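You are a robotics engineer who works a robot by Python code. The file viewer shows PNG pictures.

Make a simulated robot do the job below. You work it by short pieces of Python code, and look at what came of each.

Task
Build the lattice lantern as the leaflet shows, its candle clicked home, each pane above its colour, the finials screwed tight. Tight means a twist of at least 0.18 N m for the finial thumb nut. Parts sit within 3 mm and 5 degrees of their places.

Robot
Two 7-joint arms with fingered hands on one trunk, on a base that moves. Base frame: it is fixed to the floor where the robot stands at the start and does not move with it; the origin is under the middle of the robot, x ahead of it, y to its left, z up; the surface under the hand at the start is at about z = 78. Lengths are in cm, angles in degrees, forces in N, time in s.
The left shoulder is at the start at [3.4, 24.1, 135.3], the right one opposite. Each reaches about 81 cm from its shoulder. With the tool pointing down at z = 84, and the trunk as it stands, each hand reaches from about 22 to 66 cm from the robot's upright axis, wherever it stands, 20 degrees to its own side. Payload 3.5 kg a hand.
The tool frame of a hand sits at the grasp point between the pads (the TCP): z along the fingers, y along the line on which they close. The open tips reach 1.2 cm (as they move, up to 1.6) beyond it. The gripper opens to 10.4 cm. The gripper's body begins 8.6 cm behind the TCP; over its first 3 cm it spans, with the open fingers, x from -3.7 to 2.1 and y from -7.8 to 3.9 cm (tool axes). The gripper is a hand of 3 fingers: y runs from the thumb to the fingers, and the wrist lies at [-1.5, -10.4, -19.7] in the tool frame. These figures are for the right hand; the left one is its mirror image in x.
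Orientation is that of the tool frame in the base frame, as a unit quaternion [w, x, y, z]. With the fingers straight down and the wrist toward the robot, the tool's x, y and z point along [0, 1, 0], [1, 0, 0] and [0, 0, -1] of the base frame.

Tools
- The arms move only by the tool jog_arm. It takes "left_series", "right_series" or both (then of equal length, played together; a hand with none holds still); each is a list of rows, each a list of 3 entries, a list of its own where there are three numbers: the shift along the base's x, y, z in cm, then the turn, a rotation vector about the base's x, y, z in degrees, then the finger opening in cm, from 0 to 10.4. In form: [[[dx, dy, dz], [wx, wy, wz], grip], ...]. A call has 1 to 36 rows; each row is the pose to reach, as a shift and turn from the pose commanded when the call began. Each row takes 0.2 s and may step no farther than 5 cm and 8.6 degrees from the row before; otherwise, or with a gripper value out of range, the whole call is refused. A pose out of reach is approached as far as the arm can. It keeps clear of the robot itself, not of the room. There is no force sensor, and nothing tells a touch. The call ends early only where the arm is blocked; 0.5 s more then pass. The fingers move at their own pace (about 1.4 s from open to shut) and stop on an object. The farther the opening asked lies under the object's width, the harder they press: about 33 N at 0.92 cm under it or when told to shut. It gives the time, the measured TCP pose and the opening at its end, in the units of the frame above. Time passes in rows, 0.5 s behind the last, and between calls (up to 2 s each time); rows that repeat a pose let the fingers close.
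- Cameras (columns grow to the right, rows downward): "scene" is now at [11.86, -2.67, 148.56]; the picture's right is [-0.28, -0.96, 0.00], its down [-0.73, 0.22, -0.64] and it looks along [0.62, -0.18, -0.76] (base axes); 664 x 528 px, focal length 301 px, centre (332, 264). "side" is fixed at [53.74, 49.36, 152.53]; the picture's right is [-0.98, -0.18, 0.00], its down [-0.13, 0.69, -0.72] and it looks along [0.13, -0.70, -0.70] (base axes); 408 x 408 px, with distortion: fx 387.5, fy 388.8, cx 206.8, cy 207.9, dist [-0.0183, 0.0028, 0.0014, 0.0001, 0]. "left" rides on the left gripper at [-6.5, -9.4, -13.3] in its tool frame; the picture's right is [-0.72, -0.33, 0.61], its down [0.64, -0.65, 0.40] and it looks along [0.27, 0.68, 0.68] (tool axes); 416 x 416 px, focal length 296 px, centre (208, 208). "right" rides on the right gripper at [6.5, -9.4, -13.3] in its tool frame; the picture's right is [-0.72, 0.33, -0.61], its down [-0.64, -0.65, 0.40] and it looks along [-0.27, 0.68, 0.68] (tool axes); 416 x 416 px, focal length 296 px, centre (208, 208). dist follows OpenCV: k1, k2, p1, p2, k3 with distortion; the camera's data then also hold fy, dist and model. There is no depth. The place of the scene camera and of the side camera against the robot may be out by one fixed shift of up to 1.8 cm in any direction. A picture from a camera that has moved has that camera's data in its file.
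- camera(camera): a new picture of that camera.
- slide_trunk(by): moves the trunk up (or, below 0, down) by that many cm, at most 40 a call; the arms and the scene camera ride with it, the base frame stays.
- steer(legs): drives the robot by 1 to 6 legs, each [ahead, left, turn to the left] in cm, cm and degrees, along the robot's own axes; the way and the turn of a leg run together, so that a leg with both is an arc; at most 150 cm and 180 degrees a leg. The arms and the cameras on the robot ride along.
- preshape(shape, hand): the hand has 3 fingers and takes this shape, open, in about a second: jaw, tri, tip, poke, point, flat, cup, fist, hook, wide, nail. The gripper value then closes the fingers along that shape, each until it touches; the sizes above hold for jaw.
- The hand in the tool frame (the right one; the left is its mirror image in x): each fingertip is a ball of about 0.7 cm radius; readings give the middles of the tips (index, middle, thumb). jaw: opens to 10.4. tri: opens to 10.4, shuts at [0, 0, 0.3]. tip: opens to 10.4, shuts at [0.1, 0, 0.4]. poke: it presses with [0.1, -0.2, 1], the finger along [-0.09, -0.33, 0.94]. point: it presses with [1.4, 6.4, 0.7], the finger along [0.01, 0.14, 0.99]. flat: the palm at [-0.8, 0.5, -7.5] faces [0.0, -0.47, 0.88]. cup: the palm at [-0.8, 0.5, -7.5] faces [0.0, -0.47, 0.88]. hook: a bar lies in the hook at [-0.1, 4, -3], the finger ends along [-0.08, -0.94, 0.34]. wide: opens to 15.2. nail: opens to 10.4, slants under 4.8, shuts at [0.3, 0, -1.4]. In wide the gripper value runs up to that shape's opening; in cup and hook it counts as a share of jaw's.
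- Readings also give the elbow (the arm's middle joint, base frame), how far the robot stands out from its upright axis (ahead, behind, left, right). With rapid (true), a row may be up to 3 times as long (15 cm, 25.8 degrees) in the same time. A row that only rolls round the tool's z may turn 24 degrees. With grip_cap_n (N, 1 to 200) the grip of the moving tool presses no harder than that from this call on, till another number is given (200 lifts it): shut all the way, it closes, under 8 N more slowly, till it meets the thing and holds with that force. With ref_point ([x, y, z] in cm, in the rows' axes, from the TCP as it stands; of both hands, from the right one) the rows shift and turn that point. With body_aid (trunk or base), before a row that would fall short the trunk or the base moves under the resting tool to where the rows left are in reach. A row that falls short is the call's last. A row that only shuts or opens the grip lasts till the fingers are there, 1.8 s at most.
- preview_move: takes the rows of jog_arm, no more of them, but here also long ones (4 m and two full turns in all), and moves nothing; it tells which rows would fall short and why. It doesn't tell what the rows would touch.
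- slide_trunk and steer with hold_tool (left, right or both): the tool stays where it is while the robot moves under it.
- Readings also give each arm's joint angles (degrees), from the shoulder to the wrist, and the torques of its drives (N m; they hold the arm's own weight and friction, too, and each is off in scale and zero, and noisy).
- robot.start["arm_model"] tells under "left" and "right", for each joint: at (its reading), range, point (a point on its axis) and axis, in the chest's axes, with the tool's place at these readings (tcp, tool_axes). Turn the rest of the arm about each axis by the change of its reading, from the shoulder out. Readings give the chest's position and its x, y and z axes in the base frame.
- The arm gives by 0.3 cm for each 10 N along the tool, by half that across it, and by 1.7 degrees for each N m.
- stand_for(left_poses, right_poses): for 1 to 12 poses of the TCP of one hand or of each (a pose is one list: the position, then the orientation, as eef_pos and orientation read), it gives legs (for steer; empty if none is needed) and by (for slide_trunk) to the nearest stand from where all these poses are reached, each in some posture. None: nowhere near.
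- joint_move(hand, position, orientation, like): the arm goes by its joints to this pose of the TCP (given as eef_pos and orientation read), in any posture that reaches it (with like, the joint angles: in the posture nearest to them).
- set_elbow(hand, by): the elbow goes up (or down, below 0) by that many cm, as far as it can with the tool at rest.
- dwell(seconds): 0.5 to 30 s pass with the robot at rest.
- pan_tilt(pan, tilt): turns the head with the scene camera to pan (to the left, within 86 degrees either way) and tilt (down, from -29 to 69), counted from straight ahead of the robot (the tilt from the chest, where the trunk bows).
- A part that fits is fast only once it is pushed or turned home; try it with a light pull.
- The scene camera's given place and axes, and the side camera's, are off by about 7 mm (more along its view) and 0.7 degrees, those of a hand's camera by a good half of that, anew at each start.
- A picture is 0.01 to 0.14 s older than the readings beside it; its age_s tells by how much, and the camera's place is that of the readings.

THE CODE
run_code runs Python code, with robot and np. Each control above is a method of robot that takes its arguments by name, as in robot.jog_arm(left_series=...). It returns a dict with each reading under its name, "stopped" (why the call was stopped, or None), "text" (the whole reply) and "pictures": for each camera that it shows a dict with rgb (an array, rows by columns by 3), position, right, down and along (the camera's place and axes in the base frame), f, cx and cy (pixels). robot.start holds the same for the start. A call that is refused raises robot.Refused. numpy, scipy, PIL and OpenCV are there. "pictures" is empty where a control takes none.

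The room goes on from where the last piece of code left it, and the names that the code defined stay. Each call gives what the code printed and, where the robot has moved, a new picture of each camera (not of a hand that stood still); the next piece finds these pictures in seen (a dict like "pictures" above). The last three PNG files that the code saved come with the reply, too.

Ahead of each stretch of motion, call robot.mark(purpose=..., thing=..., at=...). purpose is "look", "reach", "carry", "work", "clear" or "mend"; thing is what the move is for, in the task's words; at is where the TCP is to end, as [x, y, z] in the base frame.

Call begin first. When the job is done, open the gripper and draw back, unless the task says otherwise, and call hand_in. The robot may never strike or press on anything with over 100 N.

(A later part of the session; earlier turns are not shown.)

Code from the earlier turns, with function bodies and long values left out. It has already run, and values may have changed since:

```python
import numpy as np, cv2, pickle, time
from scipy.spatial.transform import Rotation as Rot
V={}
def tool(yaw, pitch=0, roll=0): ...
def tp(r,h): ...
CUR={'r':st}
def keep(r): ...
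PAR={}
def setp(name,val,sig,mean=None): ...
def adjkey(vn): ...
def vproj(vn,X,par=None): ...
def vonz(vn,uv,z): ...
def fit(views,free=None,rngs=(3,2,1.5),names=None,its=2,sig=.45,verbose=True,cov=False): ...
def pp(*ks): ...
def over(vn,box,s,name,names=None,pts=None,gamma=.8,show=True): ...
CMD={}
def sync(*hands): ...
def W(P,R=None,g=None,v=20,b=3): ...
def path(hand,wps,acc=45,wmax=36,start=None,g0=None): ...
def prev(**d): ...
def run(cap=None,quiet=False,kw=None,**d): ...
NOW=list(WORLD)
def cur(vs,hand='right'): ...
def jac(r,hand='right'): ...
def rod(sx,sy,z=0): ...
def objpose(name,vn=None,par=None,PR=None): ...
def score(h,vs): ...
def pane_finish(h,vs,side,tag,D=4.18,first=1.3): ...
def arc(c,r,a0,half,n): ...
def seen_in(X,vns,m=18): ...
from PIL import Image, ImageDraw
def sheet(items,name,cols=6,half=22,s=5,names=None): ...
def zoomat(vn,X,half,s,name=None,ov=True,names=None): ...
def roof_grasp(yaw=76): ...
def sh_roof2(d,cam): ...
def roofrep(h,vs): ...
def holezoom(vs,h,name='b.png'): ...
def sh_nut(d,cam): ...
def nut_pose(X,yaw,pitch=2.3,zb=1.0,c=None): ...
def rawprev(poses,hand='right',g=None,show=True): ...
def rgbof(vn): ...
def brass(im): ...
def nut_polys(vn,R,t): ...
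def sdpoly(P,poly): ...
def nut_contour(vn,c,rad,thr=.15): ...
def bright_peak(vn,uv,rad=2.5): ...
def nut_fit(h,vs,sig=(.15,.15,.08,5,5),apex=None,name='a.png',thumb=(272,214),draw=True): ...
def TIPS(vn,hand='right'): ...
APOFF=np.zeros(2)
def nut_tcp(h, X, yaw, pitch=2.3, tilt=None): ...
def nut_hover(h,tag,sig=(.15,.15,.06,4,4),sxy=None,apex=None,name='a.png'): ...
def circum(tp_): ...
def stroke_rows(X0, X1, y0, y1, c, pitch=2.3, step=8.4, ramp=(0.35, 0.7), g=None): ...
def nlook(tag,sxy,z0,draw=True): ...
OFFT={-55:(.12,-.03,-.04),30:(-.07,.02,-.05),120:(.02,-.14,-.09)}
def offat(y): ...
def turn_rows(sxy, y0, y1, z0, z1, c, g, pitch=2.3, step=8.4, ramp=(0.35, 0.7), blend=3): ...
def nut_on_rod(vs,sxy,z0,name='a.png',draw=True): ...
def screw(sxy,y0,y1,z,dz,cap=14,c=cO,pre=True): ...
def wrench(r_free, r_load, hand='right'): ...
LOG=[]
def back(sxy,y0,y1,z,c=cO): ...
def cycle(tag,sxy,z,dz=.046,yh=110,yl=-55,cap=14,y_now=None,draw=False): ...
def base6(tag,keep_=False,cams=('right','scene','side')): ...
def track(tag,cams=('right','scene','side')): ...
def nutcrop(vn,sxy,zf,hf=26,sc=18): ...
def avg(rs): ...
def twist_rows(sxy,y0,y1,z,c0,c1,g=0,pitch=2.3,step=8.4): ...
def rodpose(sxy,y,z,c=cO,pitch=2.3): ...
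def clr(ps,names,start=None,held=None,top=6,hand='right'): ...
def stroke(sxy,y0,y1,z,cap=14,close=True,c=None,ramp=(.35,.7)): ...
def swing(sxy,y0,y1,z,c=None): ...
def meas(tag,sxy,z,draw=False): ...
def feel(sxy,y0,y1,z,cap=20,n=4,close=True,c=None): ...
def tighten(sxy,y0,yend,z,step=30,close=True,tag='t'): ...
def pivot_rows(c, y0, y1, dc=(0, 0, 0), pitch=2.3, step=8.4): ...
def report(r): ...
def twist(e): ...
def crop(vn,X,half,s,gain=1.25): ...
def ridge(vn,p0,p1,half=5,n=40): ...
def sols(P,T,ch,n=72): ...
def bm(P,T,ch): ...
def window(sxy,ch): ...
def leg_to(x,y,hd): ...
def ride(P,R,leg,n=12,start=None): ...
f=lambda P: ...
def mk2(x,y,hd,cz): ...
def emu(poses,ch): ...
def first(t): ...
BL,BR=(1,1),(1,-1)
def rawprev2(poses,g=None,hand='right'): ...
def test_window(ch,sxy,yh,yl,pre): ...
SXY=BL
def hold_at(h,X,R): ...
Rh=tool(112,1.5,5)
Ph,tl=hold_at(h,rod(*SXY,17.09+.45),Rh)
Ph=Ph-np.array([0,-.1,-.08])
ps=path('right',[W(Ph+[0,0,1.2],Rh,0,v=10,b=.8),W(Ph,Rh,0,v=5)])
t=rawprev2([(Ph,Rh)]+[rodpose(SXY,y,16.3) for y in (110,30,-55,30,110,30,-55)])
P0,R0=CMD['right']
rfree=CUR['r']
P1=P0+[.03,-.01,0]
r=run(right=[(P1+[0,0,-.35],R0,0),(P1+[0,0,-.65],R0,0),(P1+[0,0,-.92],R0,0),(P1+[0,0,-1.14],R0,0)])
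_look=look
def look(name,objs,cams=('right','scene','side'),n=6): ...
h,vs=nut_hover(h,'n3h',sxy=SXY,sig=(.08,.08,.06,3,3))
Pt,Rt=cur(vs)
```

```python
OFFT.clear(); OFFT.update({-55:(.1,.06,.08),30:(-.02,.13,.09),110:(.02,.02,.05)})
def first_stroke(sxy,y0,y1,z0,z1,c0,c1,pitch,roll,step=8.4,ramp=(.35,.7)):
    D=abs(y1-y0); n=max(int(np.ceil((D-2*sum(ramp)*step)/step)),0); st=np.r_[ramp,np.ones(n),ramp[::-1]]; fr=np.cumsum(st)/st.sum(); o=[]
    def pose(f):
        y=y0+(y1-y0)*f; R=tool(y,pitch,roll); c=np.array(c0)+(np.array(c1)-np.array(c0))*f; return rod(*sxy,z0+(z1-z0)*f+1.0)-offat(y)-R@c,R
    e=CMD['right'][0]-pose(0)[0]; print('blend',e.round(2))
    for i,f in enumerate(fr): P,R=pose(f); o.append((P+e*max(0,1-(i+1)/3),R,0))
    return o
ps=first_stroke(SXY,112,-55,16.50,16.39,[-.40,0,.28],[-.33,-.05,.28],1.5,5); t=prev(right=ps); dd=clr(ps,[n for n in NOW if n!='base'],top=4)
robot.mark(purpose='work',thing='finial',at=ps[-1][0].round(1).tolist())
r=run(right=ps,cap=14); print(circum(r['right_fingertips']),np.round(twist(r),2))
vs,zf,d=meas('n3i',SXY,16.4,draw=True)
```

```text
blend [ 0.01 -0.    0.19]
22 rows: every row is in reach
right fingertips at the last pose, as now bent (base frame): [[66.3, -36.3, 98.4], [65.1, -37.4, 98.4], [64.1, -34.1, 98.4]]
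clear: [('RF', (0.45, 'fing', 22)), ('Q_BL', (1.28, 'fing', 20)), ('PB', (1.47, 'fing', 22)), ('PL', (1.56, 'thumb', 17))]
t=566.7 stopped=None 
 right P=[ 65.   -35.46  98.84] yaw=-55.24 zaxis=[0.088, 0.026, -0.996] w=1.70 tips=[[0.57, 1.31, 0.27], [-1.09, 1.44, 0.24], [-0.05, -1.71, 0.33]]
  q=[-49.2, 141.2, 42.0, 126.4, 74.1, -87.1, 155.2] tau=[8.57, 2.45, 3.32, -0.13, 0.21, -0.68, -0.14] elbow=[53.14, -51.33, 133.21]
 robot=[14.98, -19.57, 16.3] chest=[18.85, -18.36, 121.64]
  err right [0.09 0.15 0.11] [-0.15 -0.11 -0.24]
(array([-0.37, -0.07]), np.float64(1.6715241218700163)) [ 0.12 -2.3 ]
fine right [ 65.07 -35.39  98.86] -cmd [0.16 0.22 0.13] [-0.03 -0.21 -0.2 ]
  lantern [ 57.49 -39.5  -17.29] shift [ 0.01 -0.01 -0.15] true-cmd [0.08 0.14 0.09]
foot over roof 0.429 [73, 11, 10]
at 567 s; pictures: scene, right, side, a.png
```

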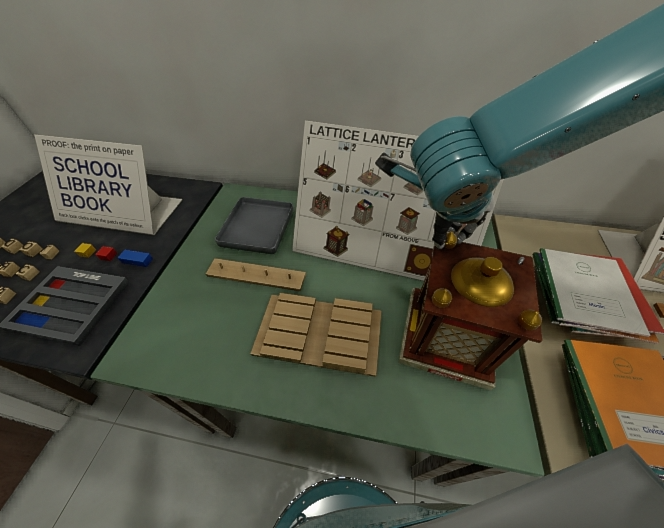

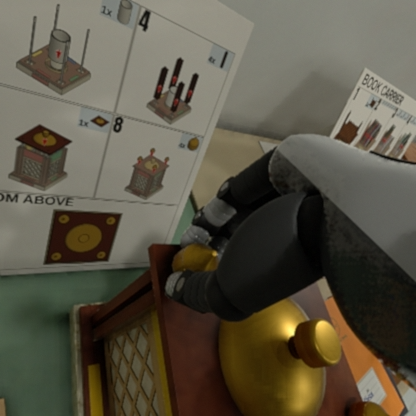

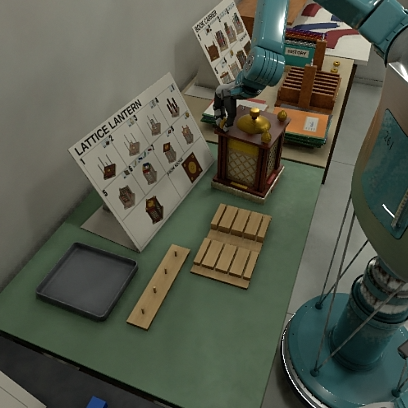

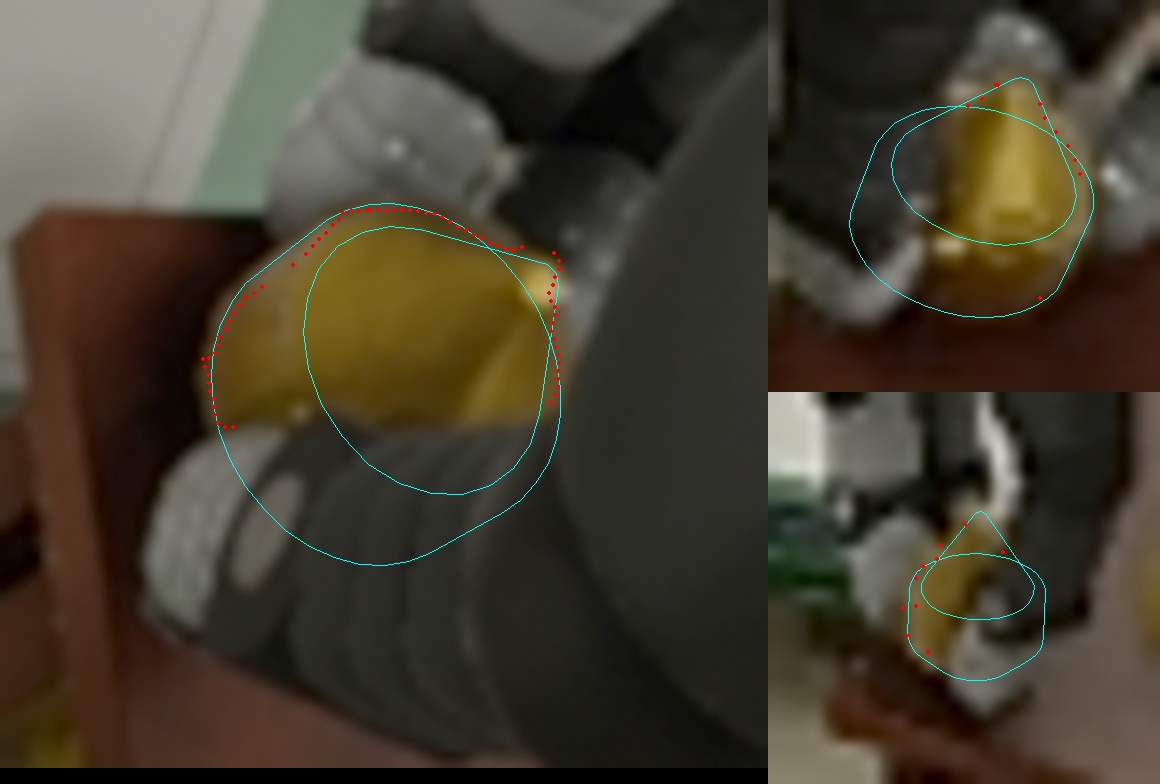

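```python
cS=np.array([-.14,-.22,.33]); z=16.42; HD=[]
def cyc(n,tag,z,H,yh=110,yl=-55):
    for i in range(n):
        r=swing(SXY,yl,yh,z); print('  q',r['right_joint angles'])
        vs,zf,d=meas('%s%d'%(tag,i),SXY,z,draw=i==n-1); H.append(zf-15.97); Pt,Rt=cur(vs); c=Rt.T@(rod(*SXY,z+1)-Pt); print('  rod in tool',c.round(2))
        if r['stopped'] or np.abs(d[:2]).max()>.2 or abs(c[0]+.15)>.25: print('check before closing'); return z,False
        r,z=stroke(SXY,yh,yl,z); print('  twist',np.round(twist(r),2))
        if r['stopped'] or abs(circum(r['right_fingertips'])[0][0]+.15)>.4 or r['right_fingertips'][2][0]<-.2: print('check after stroke'); return z,True
    return z,True
z,closed=cyc(3,'n3j',z,HD); print(z,closed,np.round(HD,2))
```

```text
q [-54.0, 117.0, 45.1, 97.2, 143.2, -60.2, -85.0]
fine right [ 64.8  -35.58  98.82] -cmd [ 0.29 -0.02 -0.  ] [ 0.07 -0.    0.12]
  lantern [ 57.49 -39.5  -17.29] shift [ 0.02 -0.01 -0.04] true-cmd [0.1  0.04 0.08]
foot over roof 0.466 [82, 36, 0]
  rod in tool [-0.05 -0.21  0.36]
  t 579.2 centre [-0.18 -0.3 ] [[0.71, 1.13, 0.39], [-1.09, 1.12, 0.34], [0.0, -1.98, 0.15]] lag [ 0.1  -0.02 -0.24] -0.19 None
  twist [ 0.04 -1.89]
  q [-54.2, 117.3, 44.7, 97.2, 143.6, -59.6, -85.2]
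fine right [ 64.62 -35.5   98.75] -cmd [ 0.1   0.07 -0.02] [0.04 0.17 0.01]
  lantern [ 57.49 -39.5  -17.29] shift [ 0.02 -0.01 -0.02] true-cmd [0.05 0.13 0.01]
foot over roof 0.402 [73, 29, 0]
  rod in tool [-0.08 -0.31  0.29]
  t 591.4 centre [-0.13 -0.32] [[0.64, 1.22, 0.36], [-1.07, 1.12, 0.41], [-0.1, -2.04, 0.26]] lag [ 0.06 -0.   -0.12] 0.02 None
  twist [-0.05  0.48]
  q [-53.5, 117.4, 44.2, 97.3, 143.6, -59.6, -85.1]
fine right [ 64.73 -35.57  98.64] -cmd [ 0.21 -0.   -0.09] [-0.02 -0.12  0.01]
  lantern [ 57.49 -39.5  -17.29] shift [ 0.01 -0.01 -0.06] true-cmd [0.11 0.11 0.04]
foot over roof 0.338 [80, 25, 0]
  rod in tool [-0.03 -0.27  0.32]
  t 603.9 centre [-0.19 -0.29] [[0.62, 1.29, 0.41], [-1.18, 1.18, 0.33], [0.16, -2.03, 0.36]] lag [ 0.21  0.01 -0.01] 0.28 None
  twist [ 0.07 -0.41]
16.2825 True [0.47 0.4  0.34]
at 604 s; pictures: scene, right, side, a.png
```

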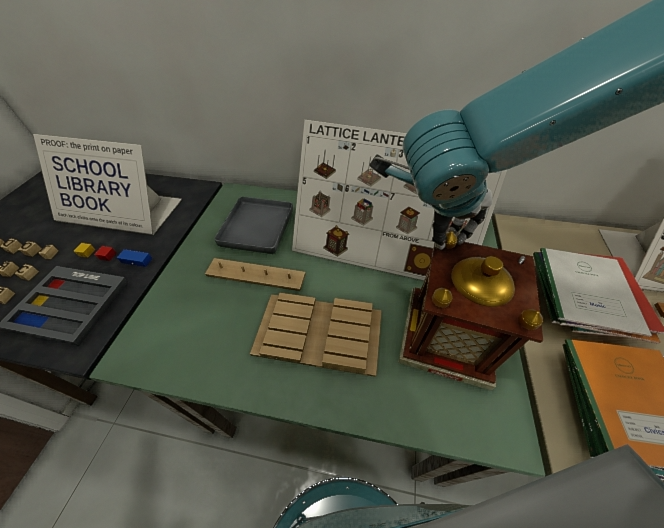

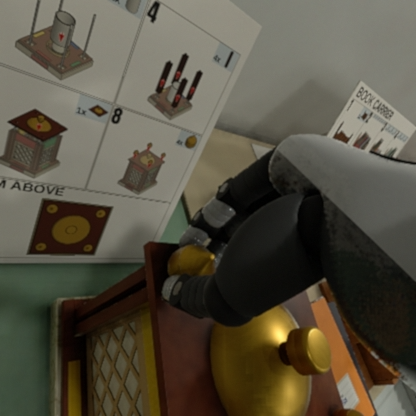

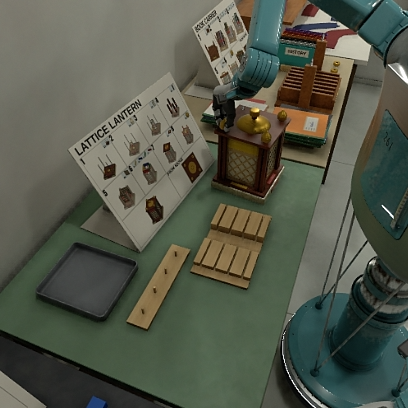

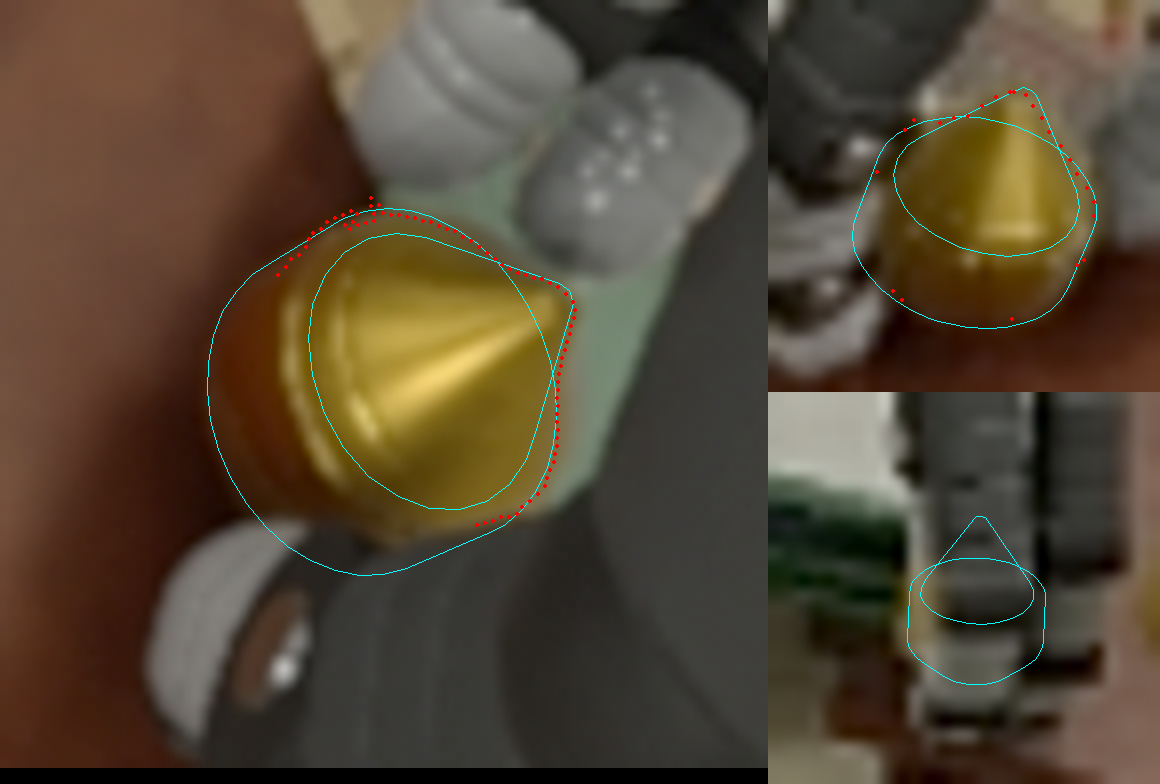

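```python
OFFT[110]=(.08,.08,.04); OFFT[-55]=(.14,.14,.08); cS=np.array([-.16,-.22,.33])
z,closed=cyc(4,'n3k',z,HD); print(z,closed,np.round(HD,2))
```

```text
q [-53.9, 117.3, 44.3, 97.3, 143.4, -59.6, -85.4]
fine right [ 64.63 -35.55  98.64] -cmd [ 0.19  0.08 -0.05] [-0.02 -0.05  0.21]
  lantern [ 57.49 -39.5  -17.29] shift [ 0.01 -0.01 -0.04] true-cmd [ 0.11  0.08 -0.04]
foot over roof 0.314 [74, 22, 0]
  rod in tool [-0.13 -0.21  0.25]
  t 616.0 centre [-0.14 -0.27] [[0.55, 1.37, 0.44], [-1.13, 1.21, 0.4], [0.01, -2.04, 0.3]] lag [ 0.23 -0.01 -0.07] -0.30 None
  twist [ 0.06 -2.35]
  q [-53.3, 117.1, 44.0, 97.7, 143.4, -59.6, -85.3]
fine right [ 64.53 -35.59  98.67] -cmd [0.09 0.04 0.02] [0.07 0.03 0.19]
  lantern [ 57.49 -39.5  -17.29] shift [ 0.01 -0.01 -0.03] true-cmd [0.02 0.02 0.01]
foot over roof 0.289 [86, 24, 4]
  rod in tool [-0.23 -0.19  0.3 ]
  t 628.4 centre [-0.19 -0.35] [[0.67, 1.12, 0.39], [-1.04, 1.13, 0.35], [0.29, -1.98, 0.29]] lag [0.32 0.13 0.  ] -0.19 None
  twist [ 0.05 -3.78]
  q [-53.5, 117.2, 44.1, 97.5, 143.4, -59.6, -85.1]
fine right [ 64.71 -35.63  98.61] -cmd [0.26 0.01 0.01] [-0.01 -0.    0.02]
  lantern [ 57.49 -39.5  -17.29] shift [ 0.02 -0.01 -0.03] true-cmd [0.11 0.06 0.02]
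foot over roof 0.204 [76, 29, 0]
  rod in tool [-0.14 -0.19  0.32]
  t 640.5 centre [-0.29 -0.33] [[0.65, 1.06, 0.54], [-1.09, 1.14, 0.38], [0.11, -1.96, 0.25]] lag [ 0.21  0.07 -0.07] -0.09 None
  twist [ 0.02 -3.43]
  q [-53.9, 117.3, 44.4, 97.3, 143.3, -59.6, -85.4]
fine right [ 64.68 -35.56  98.54] -cmd [ 0.24  0.08 -0.02] [-0.11 -0.08  0.28]
  lantern [ 57.49 -39.5  -17.29] shift [ 0.02 -0.01 -0.03] true-cmd [0.13 0.13 0.03]
foot over roof 0.164 [67, 19, 1]
  rod in tool [-0.1  -0.25  0.32]
  t 652.8 centre [-0.21 -0.35] [[0.59, 1.17, 0.49], [-1.07, 1.14, 0.4], [-0.01, -2.06, 0.15]] lag [ 0.28  0.15 -0.04] -0.19 None
  twist [0.01 0.94]
16.09916666666666 True [0.47 0.4  0.34 0.31 0.29 0.2  0.16]
at 653 s; pictures: scene, side, a.png
```

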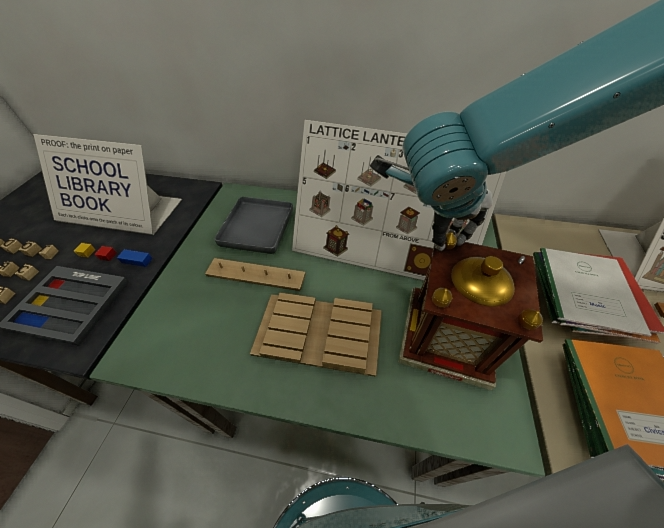

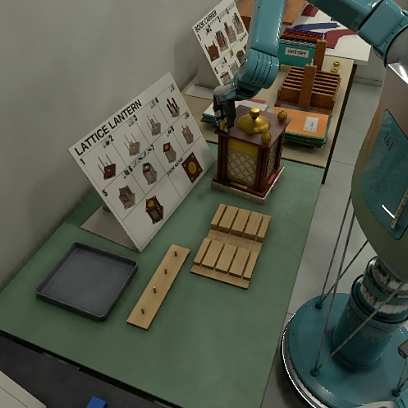

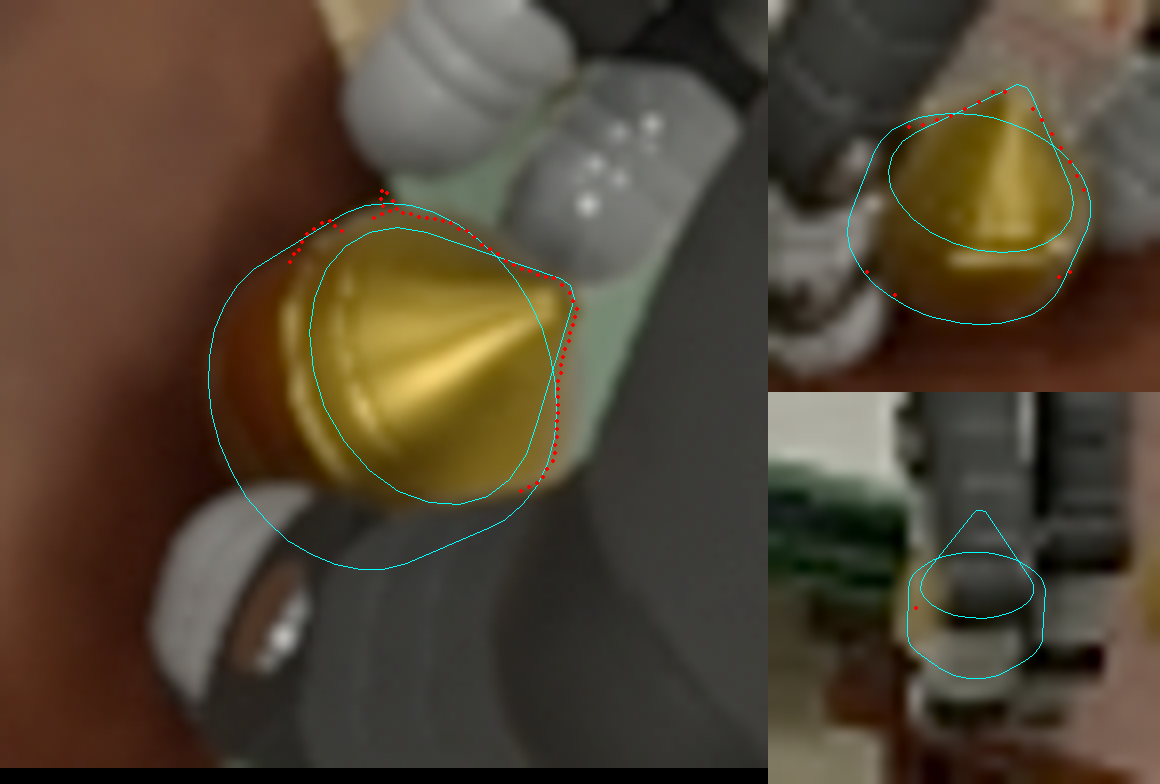

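```python
def feel2(sxy,y0,y1,z,cap=22,n=4,close=True):
    ys=np.linspace(y0,y1,n+1)
    for i in range(n):
        r,_=stroke(sxy,ys[i],ys[i+1],z,cap=cap,close=close and i==0,ramp=(.6,)); print('     yaw %.0f twist'%ys[i+1],np.round(twist(r),2))
        f=r['right_fingertips']; cx=circum(f)[0][0]
        if r['stopped'] or f[2][0]<-.25 or cx<-.55 or cx>.1: return True,ys[i+1],r
    return False,y1,r
z=16.11; cS=np.array([-.18,-.22,.33])
r=swing(SXY,-55,110,z); vs,zf,d=meas('n3l',SXY,z); Pt,Rt=cur(vs); print('  rod in tool',(Rt.T@(rod(*SXY,z+1)-Pt)).round(2),'free twist',np.round(twist(r),2))
seat,yn,r1=feel2(SXY,110,-55,z); print(seat,yn)
vs,zf,d=meas('n3m',SXY,z,draw=True)
```

```text
fine right [ 64.48 -35.61  98.69] -cmd [0.05 0.03 0.17] [ 0.19 -0.11 -0.02]
  lantern [ 57.49 -39.5  -17.29] shift [ 0.02 -0.02 -0.  ] true-cmd [0.06 0.04 0.11]
foot over roof 0.143 [76, 19, 0]
  rod in tool [-0.22 -0.19  0.4 ] free twist [ 0.08 -0.4 ]
  t 661.5 centre [-0.29 -0.24] [[0.65, 1.16, 0.35], [-1.1, 1.24, 0.41], [-0.1, -1.92, 0.2]] lag [-0.06  0.13 -0.05] -0.19 None
     yaw 69 twist [ 0.06 -3.73]
  t 663.1 centre [-0.31 -0.25] [[0.66, 1.13, 0.28], [-1.1, 1.24, 0.41], [-0.1, -1.92, 0.2]] lag [0.26 0.08 0.05] 0.09 None
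     yaw 28 twist [ 0.06 -3.6 ]
  t 664.9 centre [-0.4  -0.28] [[0.6, 1.06, 0.38], [-1.1, 1.24, 0.41], [-0.1, -1.92, 0.2]] lag [ 0.52  0.05 -0.02] 0.11 None
     yaw -14 twist [ 0.02 -3.5 ]
  t 666.8 centre [-0.41 -0.28] [[0.59, 1.06, 0.35], [-1.1, 1.24, 0.41], [-0.1, -1.92, 0.2]] lag [ 0.37 -0.04 -0.08] 0.06 None
     yaw -55 twist [ 0.05 -4.84]
False -55
fine right [ 65.14 -35.59  98.43] -cmd [ 0.28  0.31 -0.03] [ 0.15 -0.15  0.05]
  lantern [ 57.49 -39.5  -17.29] shift [ 0.01 -0.01 -0.05] true-cmd [ 0.35  0.21 -0.05]
foot over roof 0.078 [76, 22, 10]
at 667 s; pictures: scene, side, a.png
```

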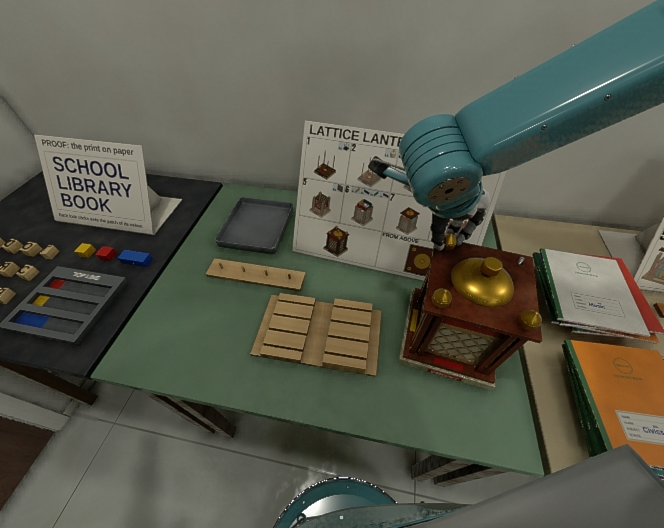

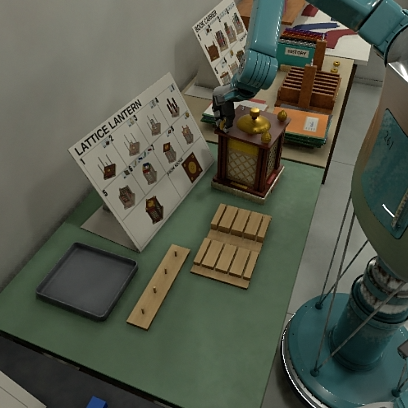

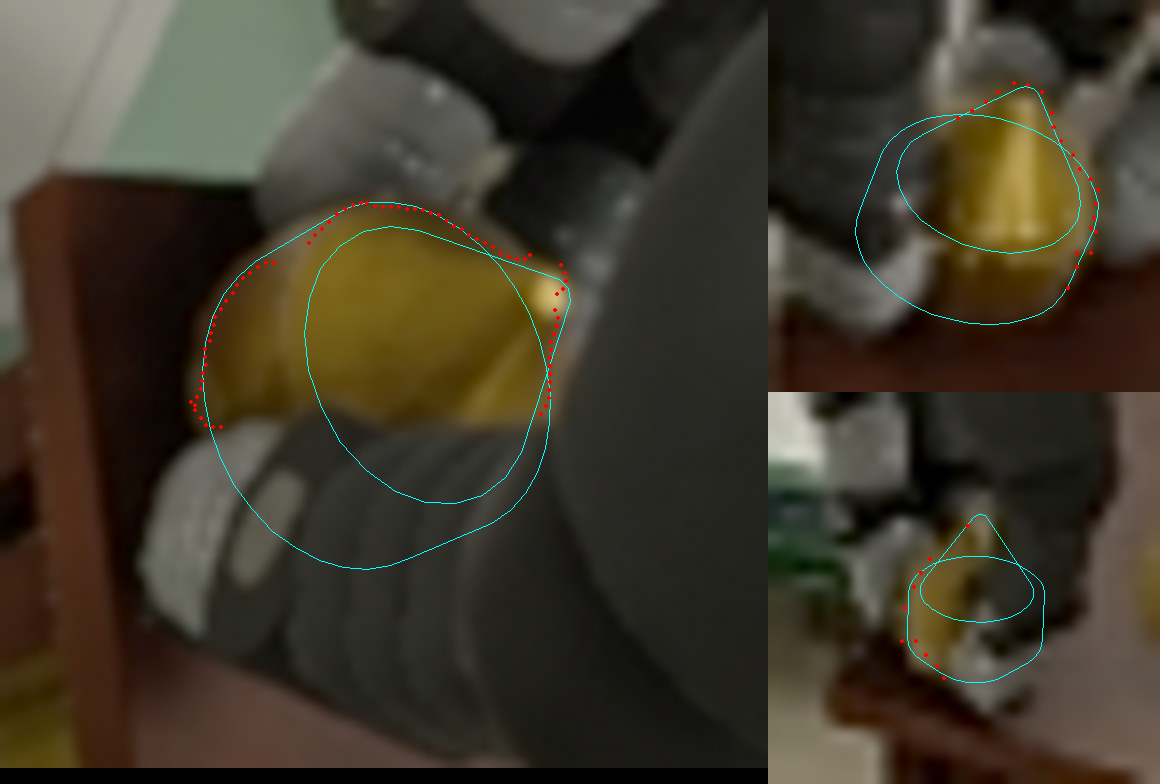

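```python
def home(sxy,y0,yl,z,cap=24,seg=33,close=True,dmax=1.15):
    y=y0; out=[]
    while y>yl+1:
        y1=max(y-seg,yl); r,_=stroke(sxy,y,y1,z,cap=cap,close=close and y==y0,ramp=(.7,)); y=y1; T,F=twist(r); print('     yaw %.0f twist %.2f side %.1f'%(y,T,F))
        f=r['right_fingertips']; cx=circum(f)[0]
        if r['stopped'] or cx[0]<-.6 or cx[0]>.1: return 'off',y,r
        if f[2][0]<-.28:
            more=min((dmax+f[2][0])/.028+3,y-yl)
            if more>6:
                r=run(right=pivot_rows([cS[0],cS[1],.33],y,y-more),quiet=True); y-=more; report(r); print('     yaw %.0f twist'%y,np.round(twist(r),2))
            return 'seated',y,r
    return 'free',y,r
cS=np.array([-.14,-.22,.33])
r=swing(SXY,-55,110,z); vs0,zf,d=meas('n3n',SXY,z); Pt,Rt=cur(vs0); print('  rod in tool',(Rt.T@(rod(*SXY,z+1)-Pt)).round(2),'free twist',np.round(twist(r),2))
st,yn,r1=home(SXY,110,-55,z); print(st,yn)
if st!='free':
    q=keep(robot.dwell(seconds=.5)); report(q); print(np.round(twist(q),2))
vs,d=track('n3o')
S_=Image.new('RGB',(2*60*13,60*13))
for i,vn in enumerate([vs0[0],vs[0]]): S_.paste(nutcrop(vn,SXY,16.05,30,13),(i*60*13,0))
S_.save('a.png')
```

```text
fine right [ 64.68 -35.57  98.5 ] -cmd [ 0.22  0.06 -0.02] [ 0.   -0.14  0.1 ]
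  lantern [ 57.49 -39.5  -17.29] shift [ 0.02 -0.01 -0.03] true-cmd [0.11 0.12 0.03]
foot over roof 0.087 [76, 29, 0]
  rod in tool [-0.1  -0.25  0.31] free twist [ 0.07 -0.37]
  t 675.7 centre [-0.15 -0.25] [[0.68, 1.21, 0.3], [-1.17, 1.08, 0.35], [-0.07, -1.93, 0.2]] lag [0.04 0.21 0.01] 0.02 None
     yaw 77 twist 0.11 side -4.0
  t 677.2 centre [-0.23 -0.24] [[0.92, 0.98, 0.45], [-1.16, 1.16, 0.31], [-0.47, -1.9, 0.2]] lag [ 0.14  0.17 -0.06] 0.10 None
     yaw 44 twist 0.27 side -5.4
  t 677.9 centre [-0.16 -0.24] [[1.18, 0.84, 0.22], [-1.16, 1.16, 0.31], [-0.31, -1.96, 0.21]] lag [0.17 0.02 0.06] 17.96 [8.67, 5.78, 1.04, -2.35, 0.16, 1.24, -0.08] None
     yaw 17 twist [ 0.36 -5.72]
seated 16.714285714285715
  t 678.4 centre [-0.19 -0.37] [[0.13, 1.23, 0.42], [-1.2, 0.91, 0.33], [0.1, -1.98, 0.21]] lag [0.03 0.28 0.03] 17.96 [7.93, 4.76, 0.99, -1.38, 0.13, 0.31, -0.03] None
[ 0.32 -2.64]
fine right [ 65.14 -35.6   98.47] -cmd [0.24 0.02 0.01] [ 0.48 -0.21 17.9 ]
  lantern [ 57.49 -39.5  -17.29] shift [ 0.04 -0.02  0.01] true-cmd [0.08 0.14 0.01]
at 678 s; pictures: scene, right, side, a.png
```

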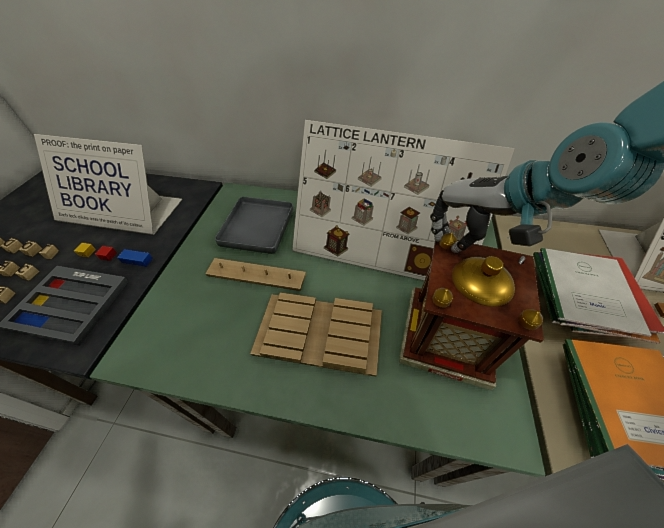

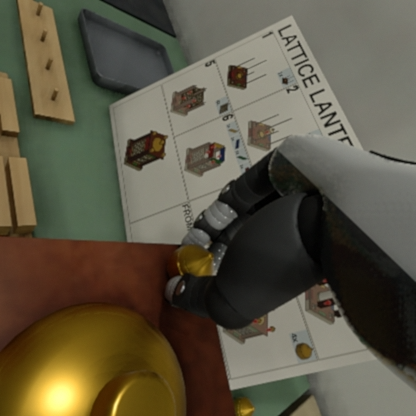

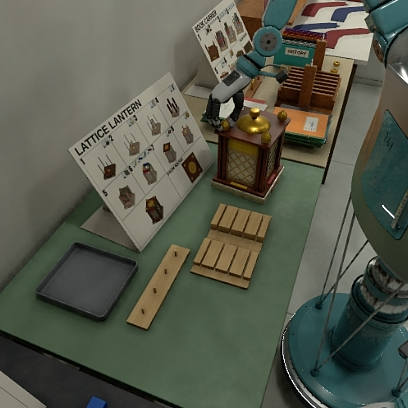

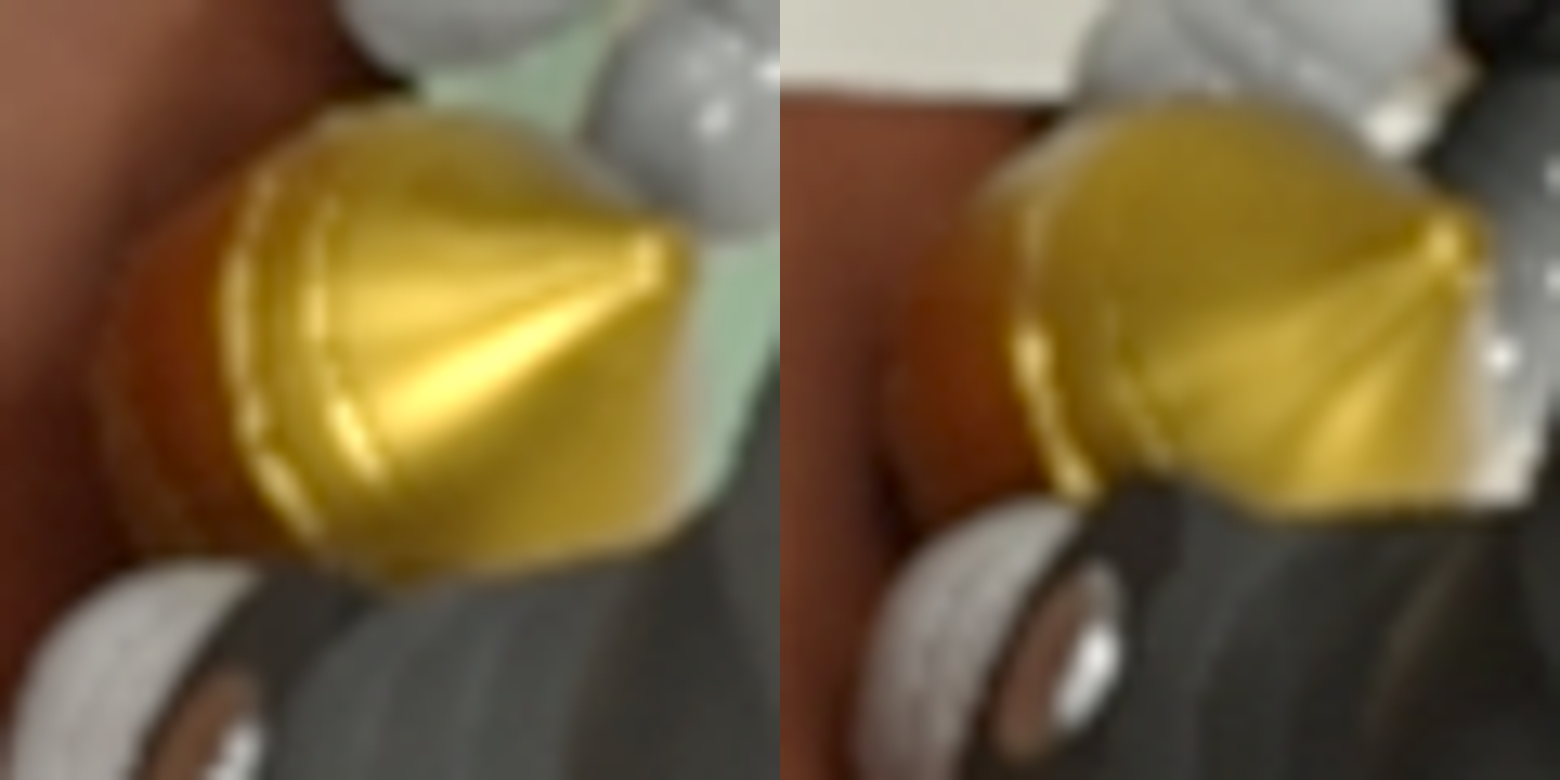

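```python
print(r1['text'][:700])
E=[e for e in LOG if isinstance(e,dict) and e['time']>566]
for e in E:
    J=jac(e,'right'); P,R=tp(e,'right'); Ai=R.T@np.linalg.inv(J[4:,3:]); g_=np.array([1.3,10.2,20])@Ai/20.4
    print('%.1f yaw%5.0f w%.1f'%(e['time'],np.degrees(np.arctan2(R[1,1],R[0,1])),e['right_width']),e['right_joint angles'],e['right_joint torques'][4:],'gain',g_.round(2),np.round(twist(e),2))
```

```text
time: 677.9
left_eef_pos: [42.26, 34.84, 94.1]
left_orientation: [0.096, 0.541, 0.823, 0.144]
left_width: 10.37
left_shape: jaw
left_fingertips: [[-0.56, 5.81, 0.27], [1.05, 5.89, 0.51], [-0.03, -5.93, 0.21]]
left_joint angles: [-19.5, 39.0, 32.2, 130.0, 38.5, -57.1, 13.8]
left_joint torques: [3.11, 7.71, 4.48, 4.01, -0.21, 0.76, 0.21]
left_elbow: [0.86, 22.45, 100.36]
right_eef_pos: [64.87, -35.45, 98.41]
right_orientation: [0.008, 0.464, 0.885, 0.021]
right_width: 1.37
right_shape: jaw
right_fingertips: [[1.18, 0.84, 0.22], [-1.16, 1.16, 0.31], [-0.31, -1.96, 0.21]]
right_joint angles: [-21.7, 146.7, -7.5, 131.4, 163.7, 16.0, -32.0]
right_joint torques: [8.67, 5.78, 1.04, -2.35, 0.16, 1.24
566.7 yaw  -55 w1.7 [-49.2, 141.2, 42.0, 126.4, 74.1, -87.1, 155.2] [0.21, -0.68, -0.14] gain [ 0.2  -0.02  1.07] [ 0.12 -2.3 ]
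572.8 yaw  110 w3.3 [-54.0, 117.0, 45.1, 97.2, 143.2, -60.2, -85.0] [0.6, 0.08, -0.1] gain [-0.09  0.18  1.13] [ 0.06 -0.31]
579.2 yaw  -55 w1.5 [-50.7, 142.3, 44.0, 122.9, 78.0, -89.9, 150.1] [0.45, 0.17, -0.24] gain [ 0.2  -0.04  1.08] [ 0.04 -1.89]
585.1 yaw  110 w3.3 [-54.2, 117.3, 44.7, 97.2, 143.6, -59.6, -85.2] [0.63, 0.12, -0.08] gain [-0.09  0.19  1.13] [ 0.09 -0.4 ]
591.4 yaw  -55 w1.5 [-50.4, 142.3, 43.5, 123.1, 77.8, -89.5, 150.0] [-0.26, 0.07, -0.2] gain [ 0.2  -0.04  1.08] [-0.05  0.48]
597.5 yaw  110 w3.3 [-53.5, 117.4, 44.2, 97.3, 143.6, -59.6, -85.1] [0.51, 0.09, -0.14] gain [-0.09  0.18  1.13] [ 0.03 -0.5 ]
603.9 yaw  -55 w1.7 [-50.5, 142.2, 43.8, 123.4, 77.5, -89.8, 150.0] [0.0, -0.02, -0.14] gain [ 0.2  -0.04  1.08] [ 0.07 -0.41]
609.8 yaw  110 w3.3 [-53.9, 117.3, 44.3, 97.3, 143.4, -59.6, -85.4] [0.71, -0.08, -0.21] gain [-0.09  0.18  1.13] [-0.1   0.04]
616.0 yaw  -55 w1.6 [-51.1, 142.0, 44.1, 123.2, 77.5, -90.1, 150.5] [0.2, -0.56, -0.2] gain [ 0.2  -0.04  1.08] [ 0.06 -2.35]
621.9 yaw  110 w3.3 [-53.3, 117.1, 44.0, 97.7, 143.4, -59.6, -85.3] [0.49, 0.12, -0.11] gain [-0.09  0.18  1.13] [ 0.07 -0.55]
628.4 yaw  -55 w1.6 [-52.1, 141.6, 44.9, 123.0, 76.6, -90.7, 150.4] [0.65, -0.36, -0.29] gain [ 0.2  -0.04  1.09] [ 0.05 -3.78]
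634.3 yaw  110 w3.3 [-53.5, 117.2, 44.1, 97.5, 143.4, -59.6, -85.1] [0.53, 0.12, -0.09] gain [-0.09  0.19  1.13] [ 0.09 -0.48]
640.5 yaw  -55 w1.4 [-50.9, 141.8, 44.2, 123.1, 77.7, -90.1, 149.7] [0.46, -0.51, -0.29] gain [ 0.2  -0.04  1.08] [ 0.02 -3.43]
646.4 yaw  110 w3.2 [-53.9, 117.3, 44.4, 97.3, 143.3, -59.6, -85.4] [1.0, -0.03, -0.1] gain [-0.09  0.18  1.13] [0.02 0.25]
652.8 yaw  -55 w1.4 [-51.3, 141.8, 44.3, 123.2, 77.1, -90.3, 150.4] [-0.19, 0.33, -0.14] gain [ 0.2  -0.04  1.08] [0.01 0.94]
658.9 yaw  110 w3.2 [-53.6, 116.9, 44.2, 97.8, 143.3, -59.3, -85.1] [0.38, 0.08, -0.1] gain [-0.09  0.19  1.13] [ 0.08 -0.4 ]
661.5 yaw   69 w1.5 [-33.0, 109.8, 23.1, 117.2, 116.1, -30.5, -29.9] [-0.48, 0.63, -0.26] gain [-0.39  0.04  1.42] [ 0.06 -3.73]
663.1 yaw   28 w1.6 [-29.8, 112.1, 20.0, 133.2, 50.1, -40.7, 68.4] [-0.81, -0.41, -0.23] gain [-0.01 -0.2   1.1 ] [ 0.06 -3.6 ]
664.9 yaw  -14 w1.5 [-44.2, 127.6, 35.6, 135.8, 51.0, -73.2, 119.1] [-0.47, -1.02, -0.26] gain [ 0.15 -0.13  1.04] [ 0.02 -3.5 ]
666.8 yaw  -55 w1.6 [-52.0, 142.0, 44.5, 122.6, 76.8, -90.0, 150.1] [0.47, -1.2, -0.29] gain [ 0.2  -0.04  1.08] [ 0.05 -4.84]
672.9 yaw  110 w3.1 [-53.3, 117.6, 43.1, 97.5, 144.0, -58.9, -86.0] [0.56, 0.08, -0.1] gain [-0.09  0.19  1.13] [ 0.07 -0.37]
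675.7 yaw   77 w1.5 [-37.6, 110.2, 28.2, 113.3, 125.9, -35.8, -45.6] [-0.21, 1.13, -0.21] gain [-0.3   0.09  1.33] [ 0.11 -3.99]
677.2 yaw   44 w1.4 [-22.1, 146.3, -8.7, 128.1, 130.0, 11.8, -7.5] [0.09, 0.45, -0.16] gain [ 0.97 -0.04  0.14] [ 0.27 -5.43]
677.9 yaw   35 w1.4 [-21.7, 146.7, -7.5, 131.4, 163.7, 16.0, -32.0] [0.16, 1.24, -0.08] gain [0.71 0.05 0.4 ] [ 0.36 -5.72]
678.4 yaw   35 w1.4 [-21.7, 146.7, -7.5, 131.2, 163.6, 16.0, -31.9] [0.13, 0.31, -0.03] gain [0.72 0.05 0.39] [ 0.32 -2.64]
at 678 s; pictures: none, as the robot has not moved
```

```python
y=44-(44-16.714285714285715)/4*1; print(y)
P,R=tp(CUR['r'],'right'); print(P,np.degrees(np.arctan2(R[1,1],R[0,1])))
sync('right'); P0,R0=CMD['right']
robot.mark(purpose='mend',thing='finial',at=P0.round(1).tolist())
ro=run(right=[(P0,R0,3.8)]); print(np.round(twist(ro),2))
vs,zf,d=meas('n3p',SXY,16.05,draw=True); Pt,Rt=cur(vs); print('rod in tool',(Rt.T@(rod(*SXY,z+1)-Pt)).round(2), np.degrees(Rot.from_matrix(Rt@CMD['right'][1].T).as_rotvec()))
for ys in ((20,0,-15,-35,-55),(60,85,110,90,65),(60,85,110,70,30,-10,-55)):
    print(ys,rawprev2([rodpose(SXY,y,16.1) for y in ys]).split('\n')[0][:400])
```

```text
37.17857142857143
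[ 65.16 -35.51  98.45] 34.65768310237625
t=679.8 stopped=None 
 right P=[ 64.94 -35.66  98.53] yaw=34.14 zaxis=[0.03, 0.031, -0.999] w=3.70 tips=[[0.65, 2.61, 0.44], [-1.15, 2.62, 0.38], [-0.01, -2.69, 0.33]]
  q=[-21.6, 147.0, -7.7, 131.2, 163.8, 15.9, -31.4] tau=[7.16, 5.78, 2.21, -0.78, -0.15, 0.35, -0.19] elbow=[46.18, -52.97, 141.7]
 robot=[14.98, -19.57, 16.3] chest=[19.08, -18.33, 121.43]
  err right [-0.22 -0.15  0.08] [ 0.11  0.21 -0.51]
[ 0.05 -1.66]
fine right [ 64.92 -35.76  98.45] -cmd [-0.24 -0.25  0.  ] [ 0.07  0.21 -0.59]
  lantern [ 57.49 -39.5  -17.29] shift [ 0.02  0.   -0.01] true-cmd [-0.24 -0.12  0.05]
foot over roof 0.102 [87, 26, 20]
rod in tool [ 0.05 -0.19  0.27] [ 0.11  0.17 -0.54]
(20, 0, -15, -35, -55) right hand would fall short: row 1, 2, 3, 4, 5 (row 1: joint 2, 5 at its end (1 is at the shoulder); short by 0.3 cm and 14.0 degrees; another posture of the arm reaches the last pose; with body_aid the robot looks for a place from which the rows are in reach)
(60, 85, 110, 90, 65) every row is in reach
(60, 85, 110, 70, 30, -10, -55) right hand would fall short: row 5, 6, 7 (row 5: joint 2, 5 at its end (1 is at the shoulder); short by 0.2 cm and 4.0 degrees; another posture of the arm reaches the last pose; with body_aid the robot looks for a place from which the rows are in reach)
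at 680 s; pictures: scene, right, side, a.png
```

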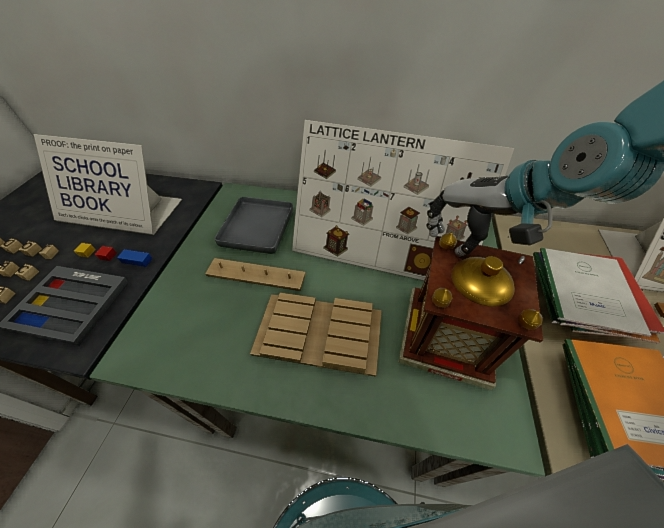

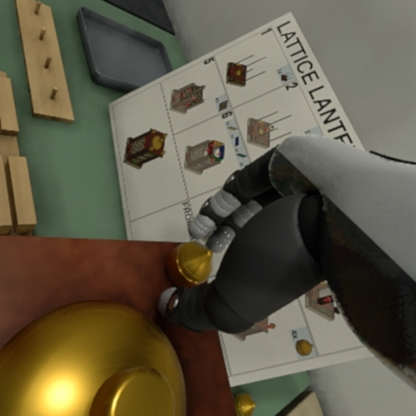

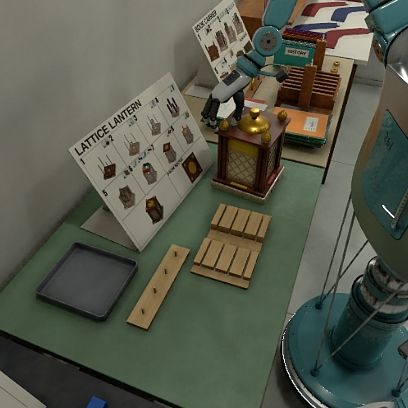

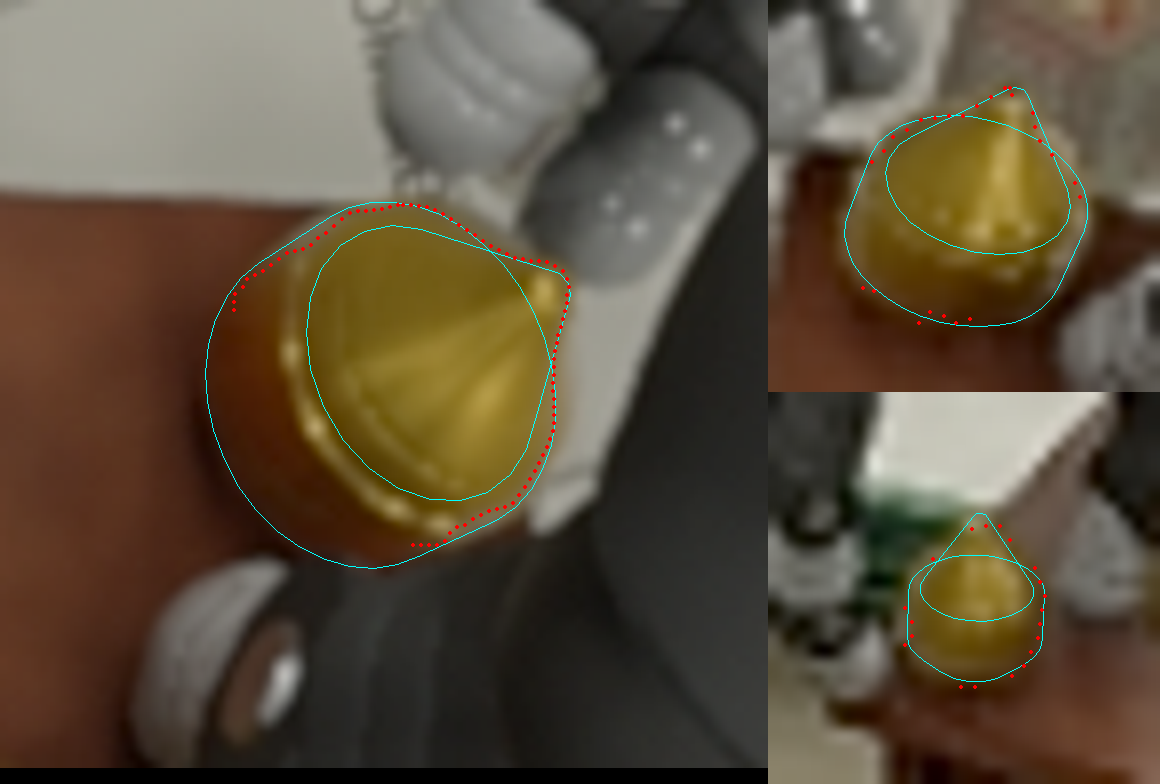

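```python
Pt,Rt=cur(vs); CMD['right']=(Pt.copy(),tool(34.1,2.3)); print(np.degrees(Rot.from_matrix(Rt@tool(34.1,2.3).T).as_rotvec()))
OFFT.clear(); OFFT.update({-55:(.05,0,0),34:(0,0,0),110:(.03,-.03,-.03)})
z=16.13; cS=np.array([-.15,-.22,.33])
ps=turn_rows(SXY,34.1,112,z,z,cS,3.8); ps[-1]=(ps[-1][0],ps[-1][1],3.3)
r=run(right=ps); rfree=r; print(np.round(twist(r),2))
vs0,zf,d=meas('n3q',SXY,16.05,draw=True); Pt,Rt=cur(vs0); print('rod in tool',(Rt.T@(rod(*SXY,z+1)-Pt)).round(2))
def apex_in_tool(vn,sxy):
    Pt,Rt=cur([vn]); ap=np.ravel(vproj(vn,rod(*sxy,16.05+3.02))); A_=bright_peak(vn,ap+APOFF,4); X=np.array(vonz(vn,A_-APOFF,rod(0,0,16.05+3.02)[2])); X[2]=rod(0,0,17.05)[2]; return A_.round(1),(Rt.T@(X-Pt)).round(2)
print(apex_in_tool(vs0[0],SXY)); t=prev(right=pivot_rows(cS,112,66))
```

```text
[0.51 0.13 0.03]
t=682.7 stopped=None 
 right P=[ 64.45 -35.49  98.52] yaw=112.36 zaxis=[-0.023, 0.036, -0.999] w=3.23 tips=[[0.62, 2.29, 0.4], [-1.06, 2.32, 0.39], [0.03, -2.43, 0.32]]
  q=[-51.0, 120.1, 39.1, 96.1, 148.0, -59.8, -90.1] tau=[10.03, 5.55, 5.35, -0.16, 0.39, 0.03, -0.13] elbow=[49.76, -60.86, 128.07]
 robot=[14.98, -19.57, 16.3] chest=[19.06, -18.49, 121.5]
  err right [-0.04  0.04 -0.09] [-0.06  0.47  0.38]
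[ 0.05 -0.47]
fine right [ 64.62 -35.41  98.59] -cmd [ 0.12  0.12 -0.02] [0.05 0.47 0.4 ]
  lantern [ 57.49 -39.5  -17.29] shift [ 0.03 -0.    0.08] true-cmd [-0.01 -0.   -0.08]
foot over roof 0.109 [71, 15, 3]
rod in tool [-0.17 -0.26  0.27]
(array([209.7, 258.3]), array([-0.06, -0.45,  0.35]))
6 rows: every row is in reach
right fingertips at the last pose, as now bent (base frame): [[65.1, -33.1, 98.2], [66.7, -33.7, 98.2], [63.7, -37.6, 98.1]]
at 683 s; pictures: scene, right, side, a.png
```

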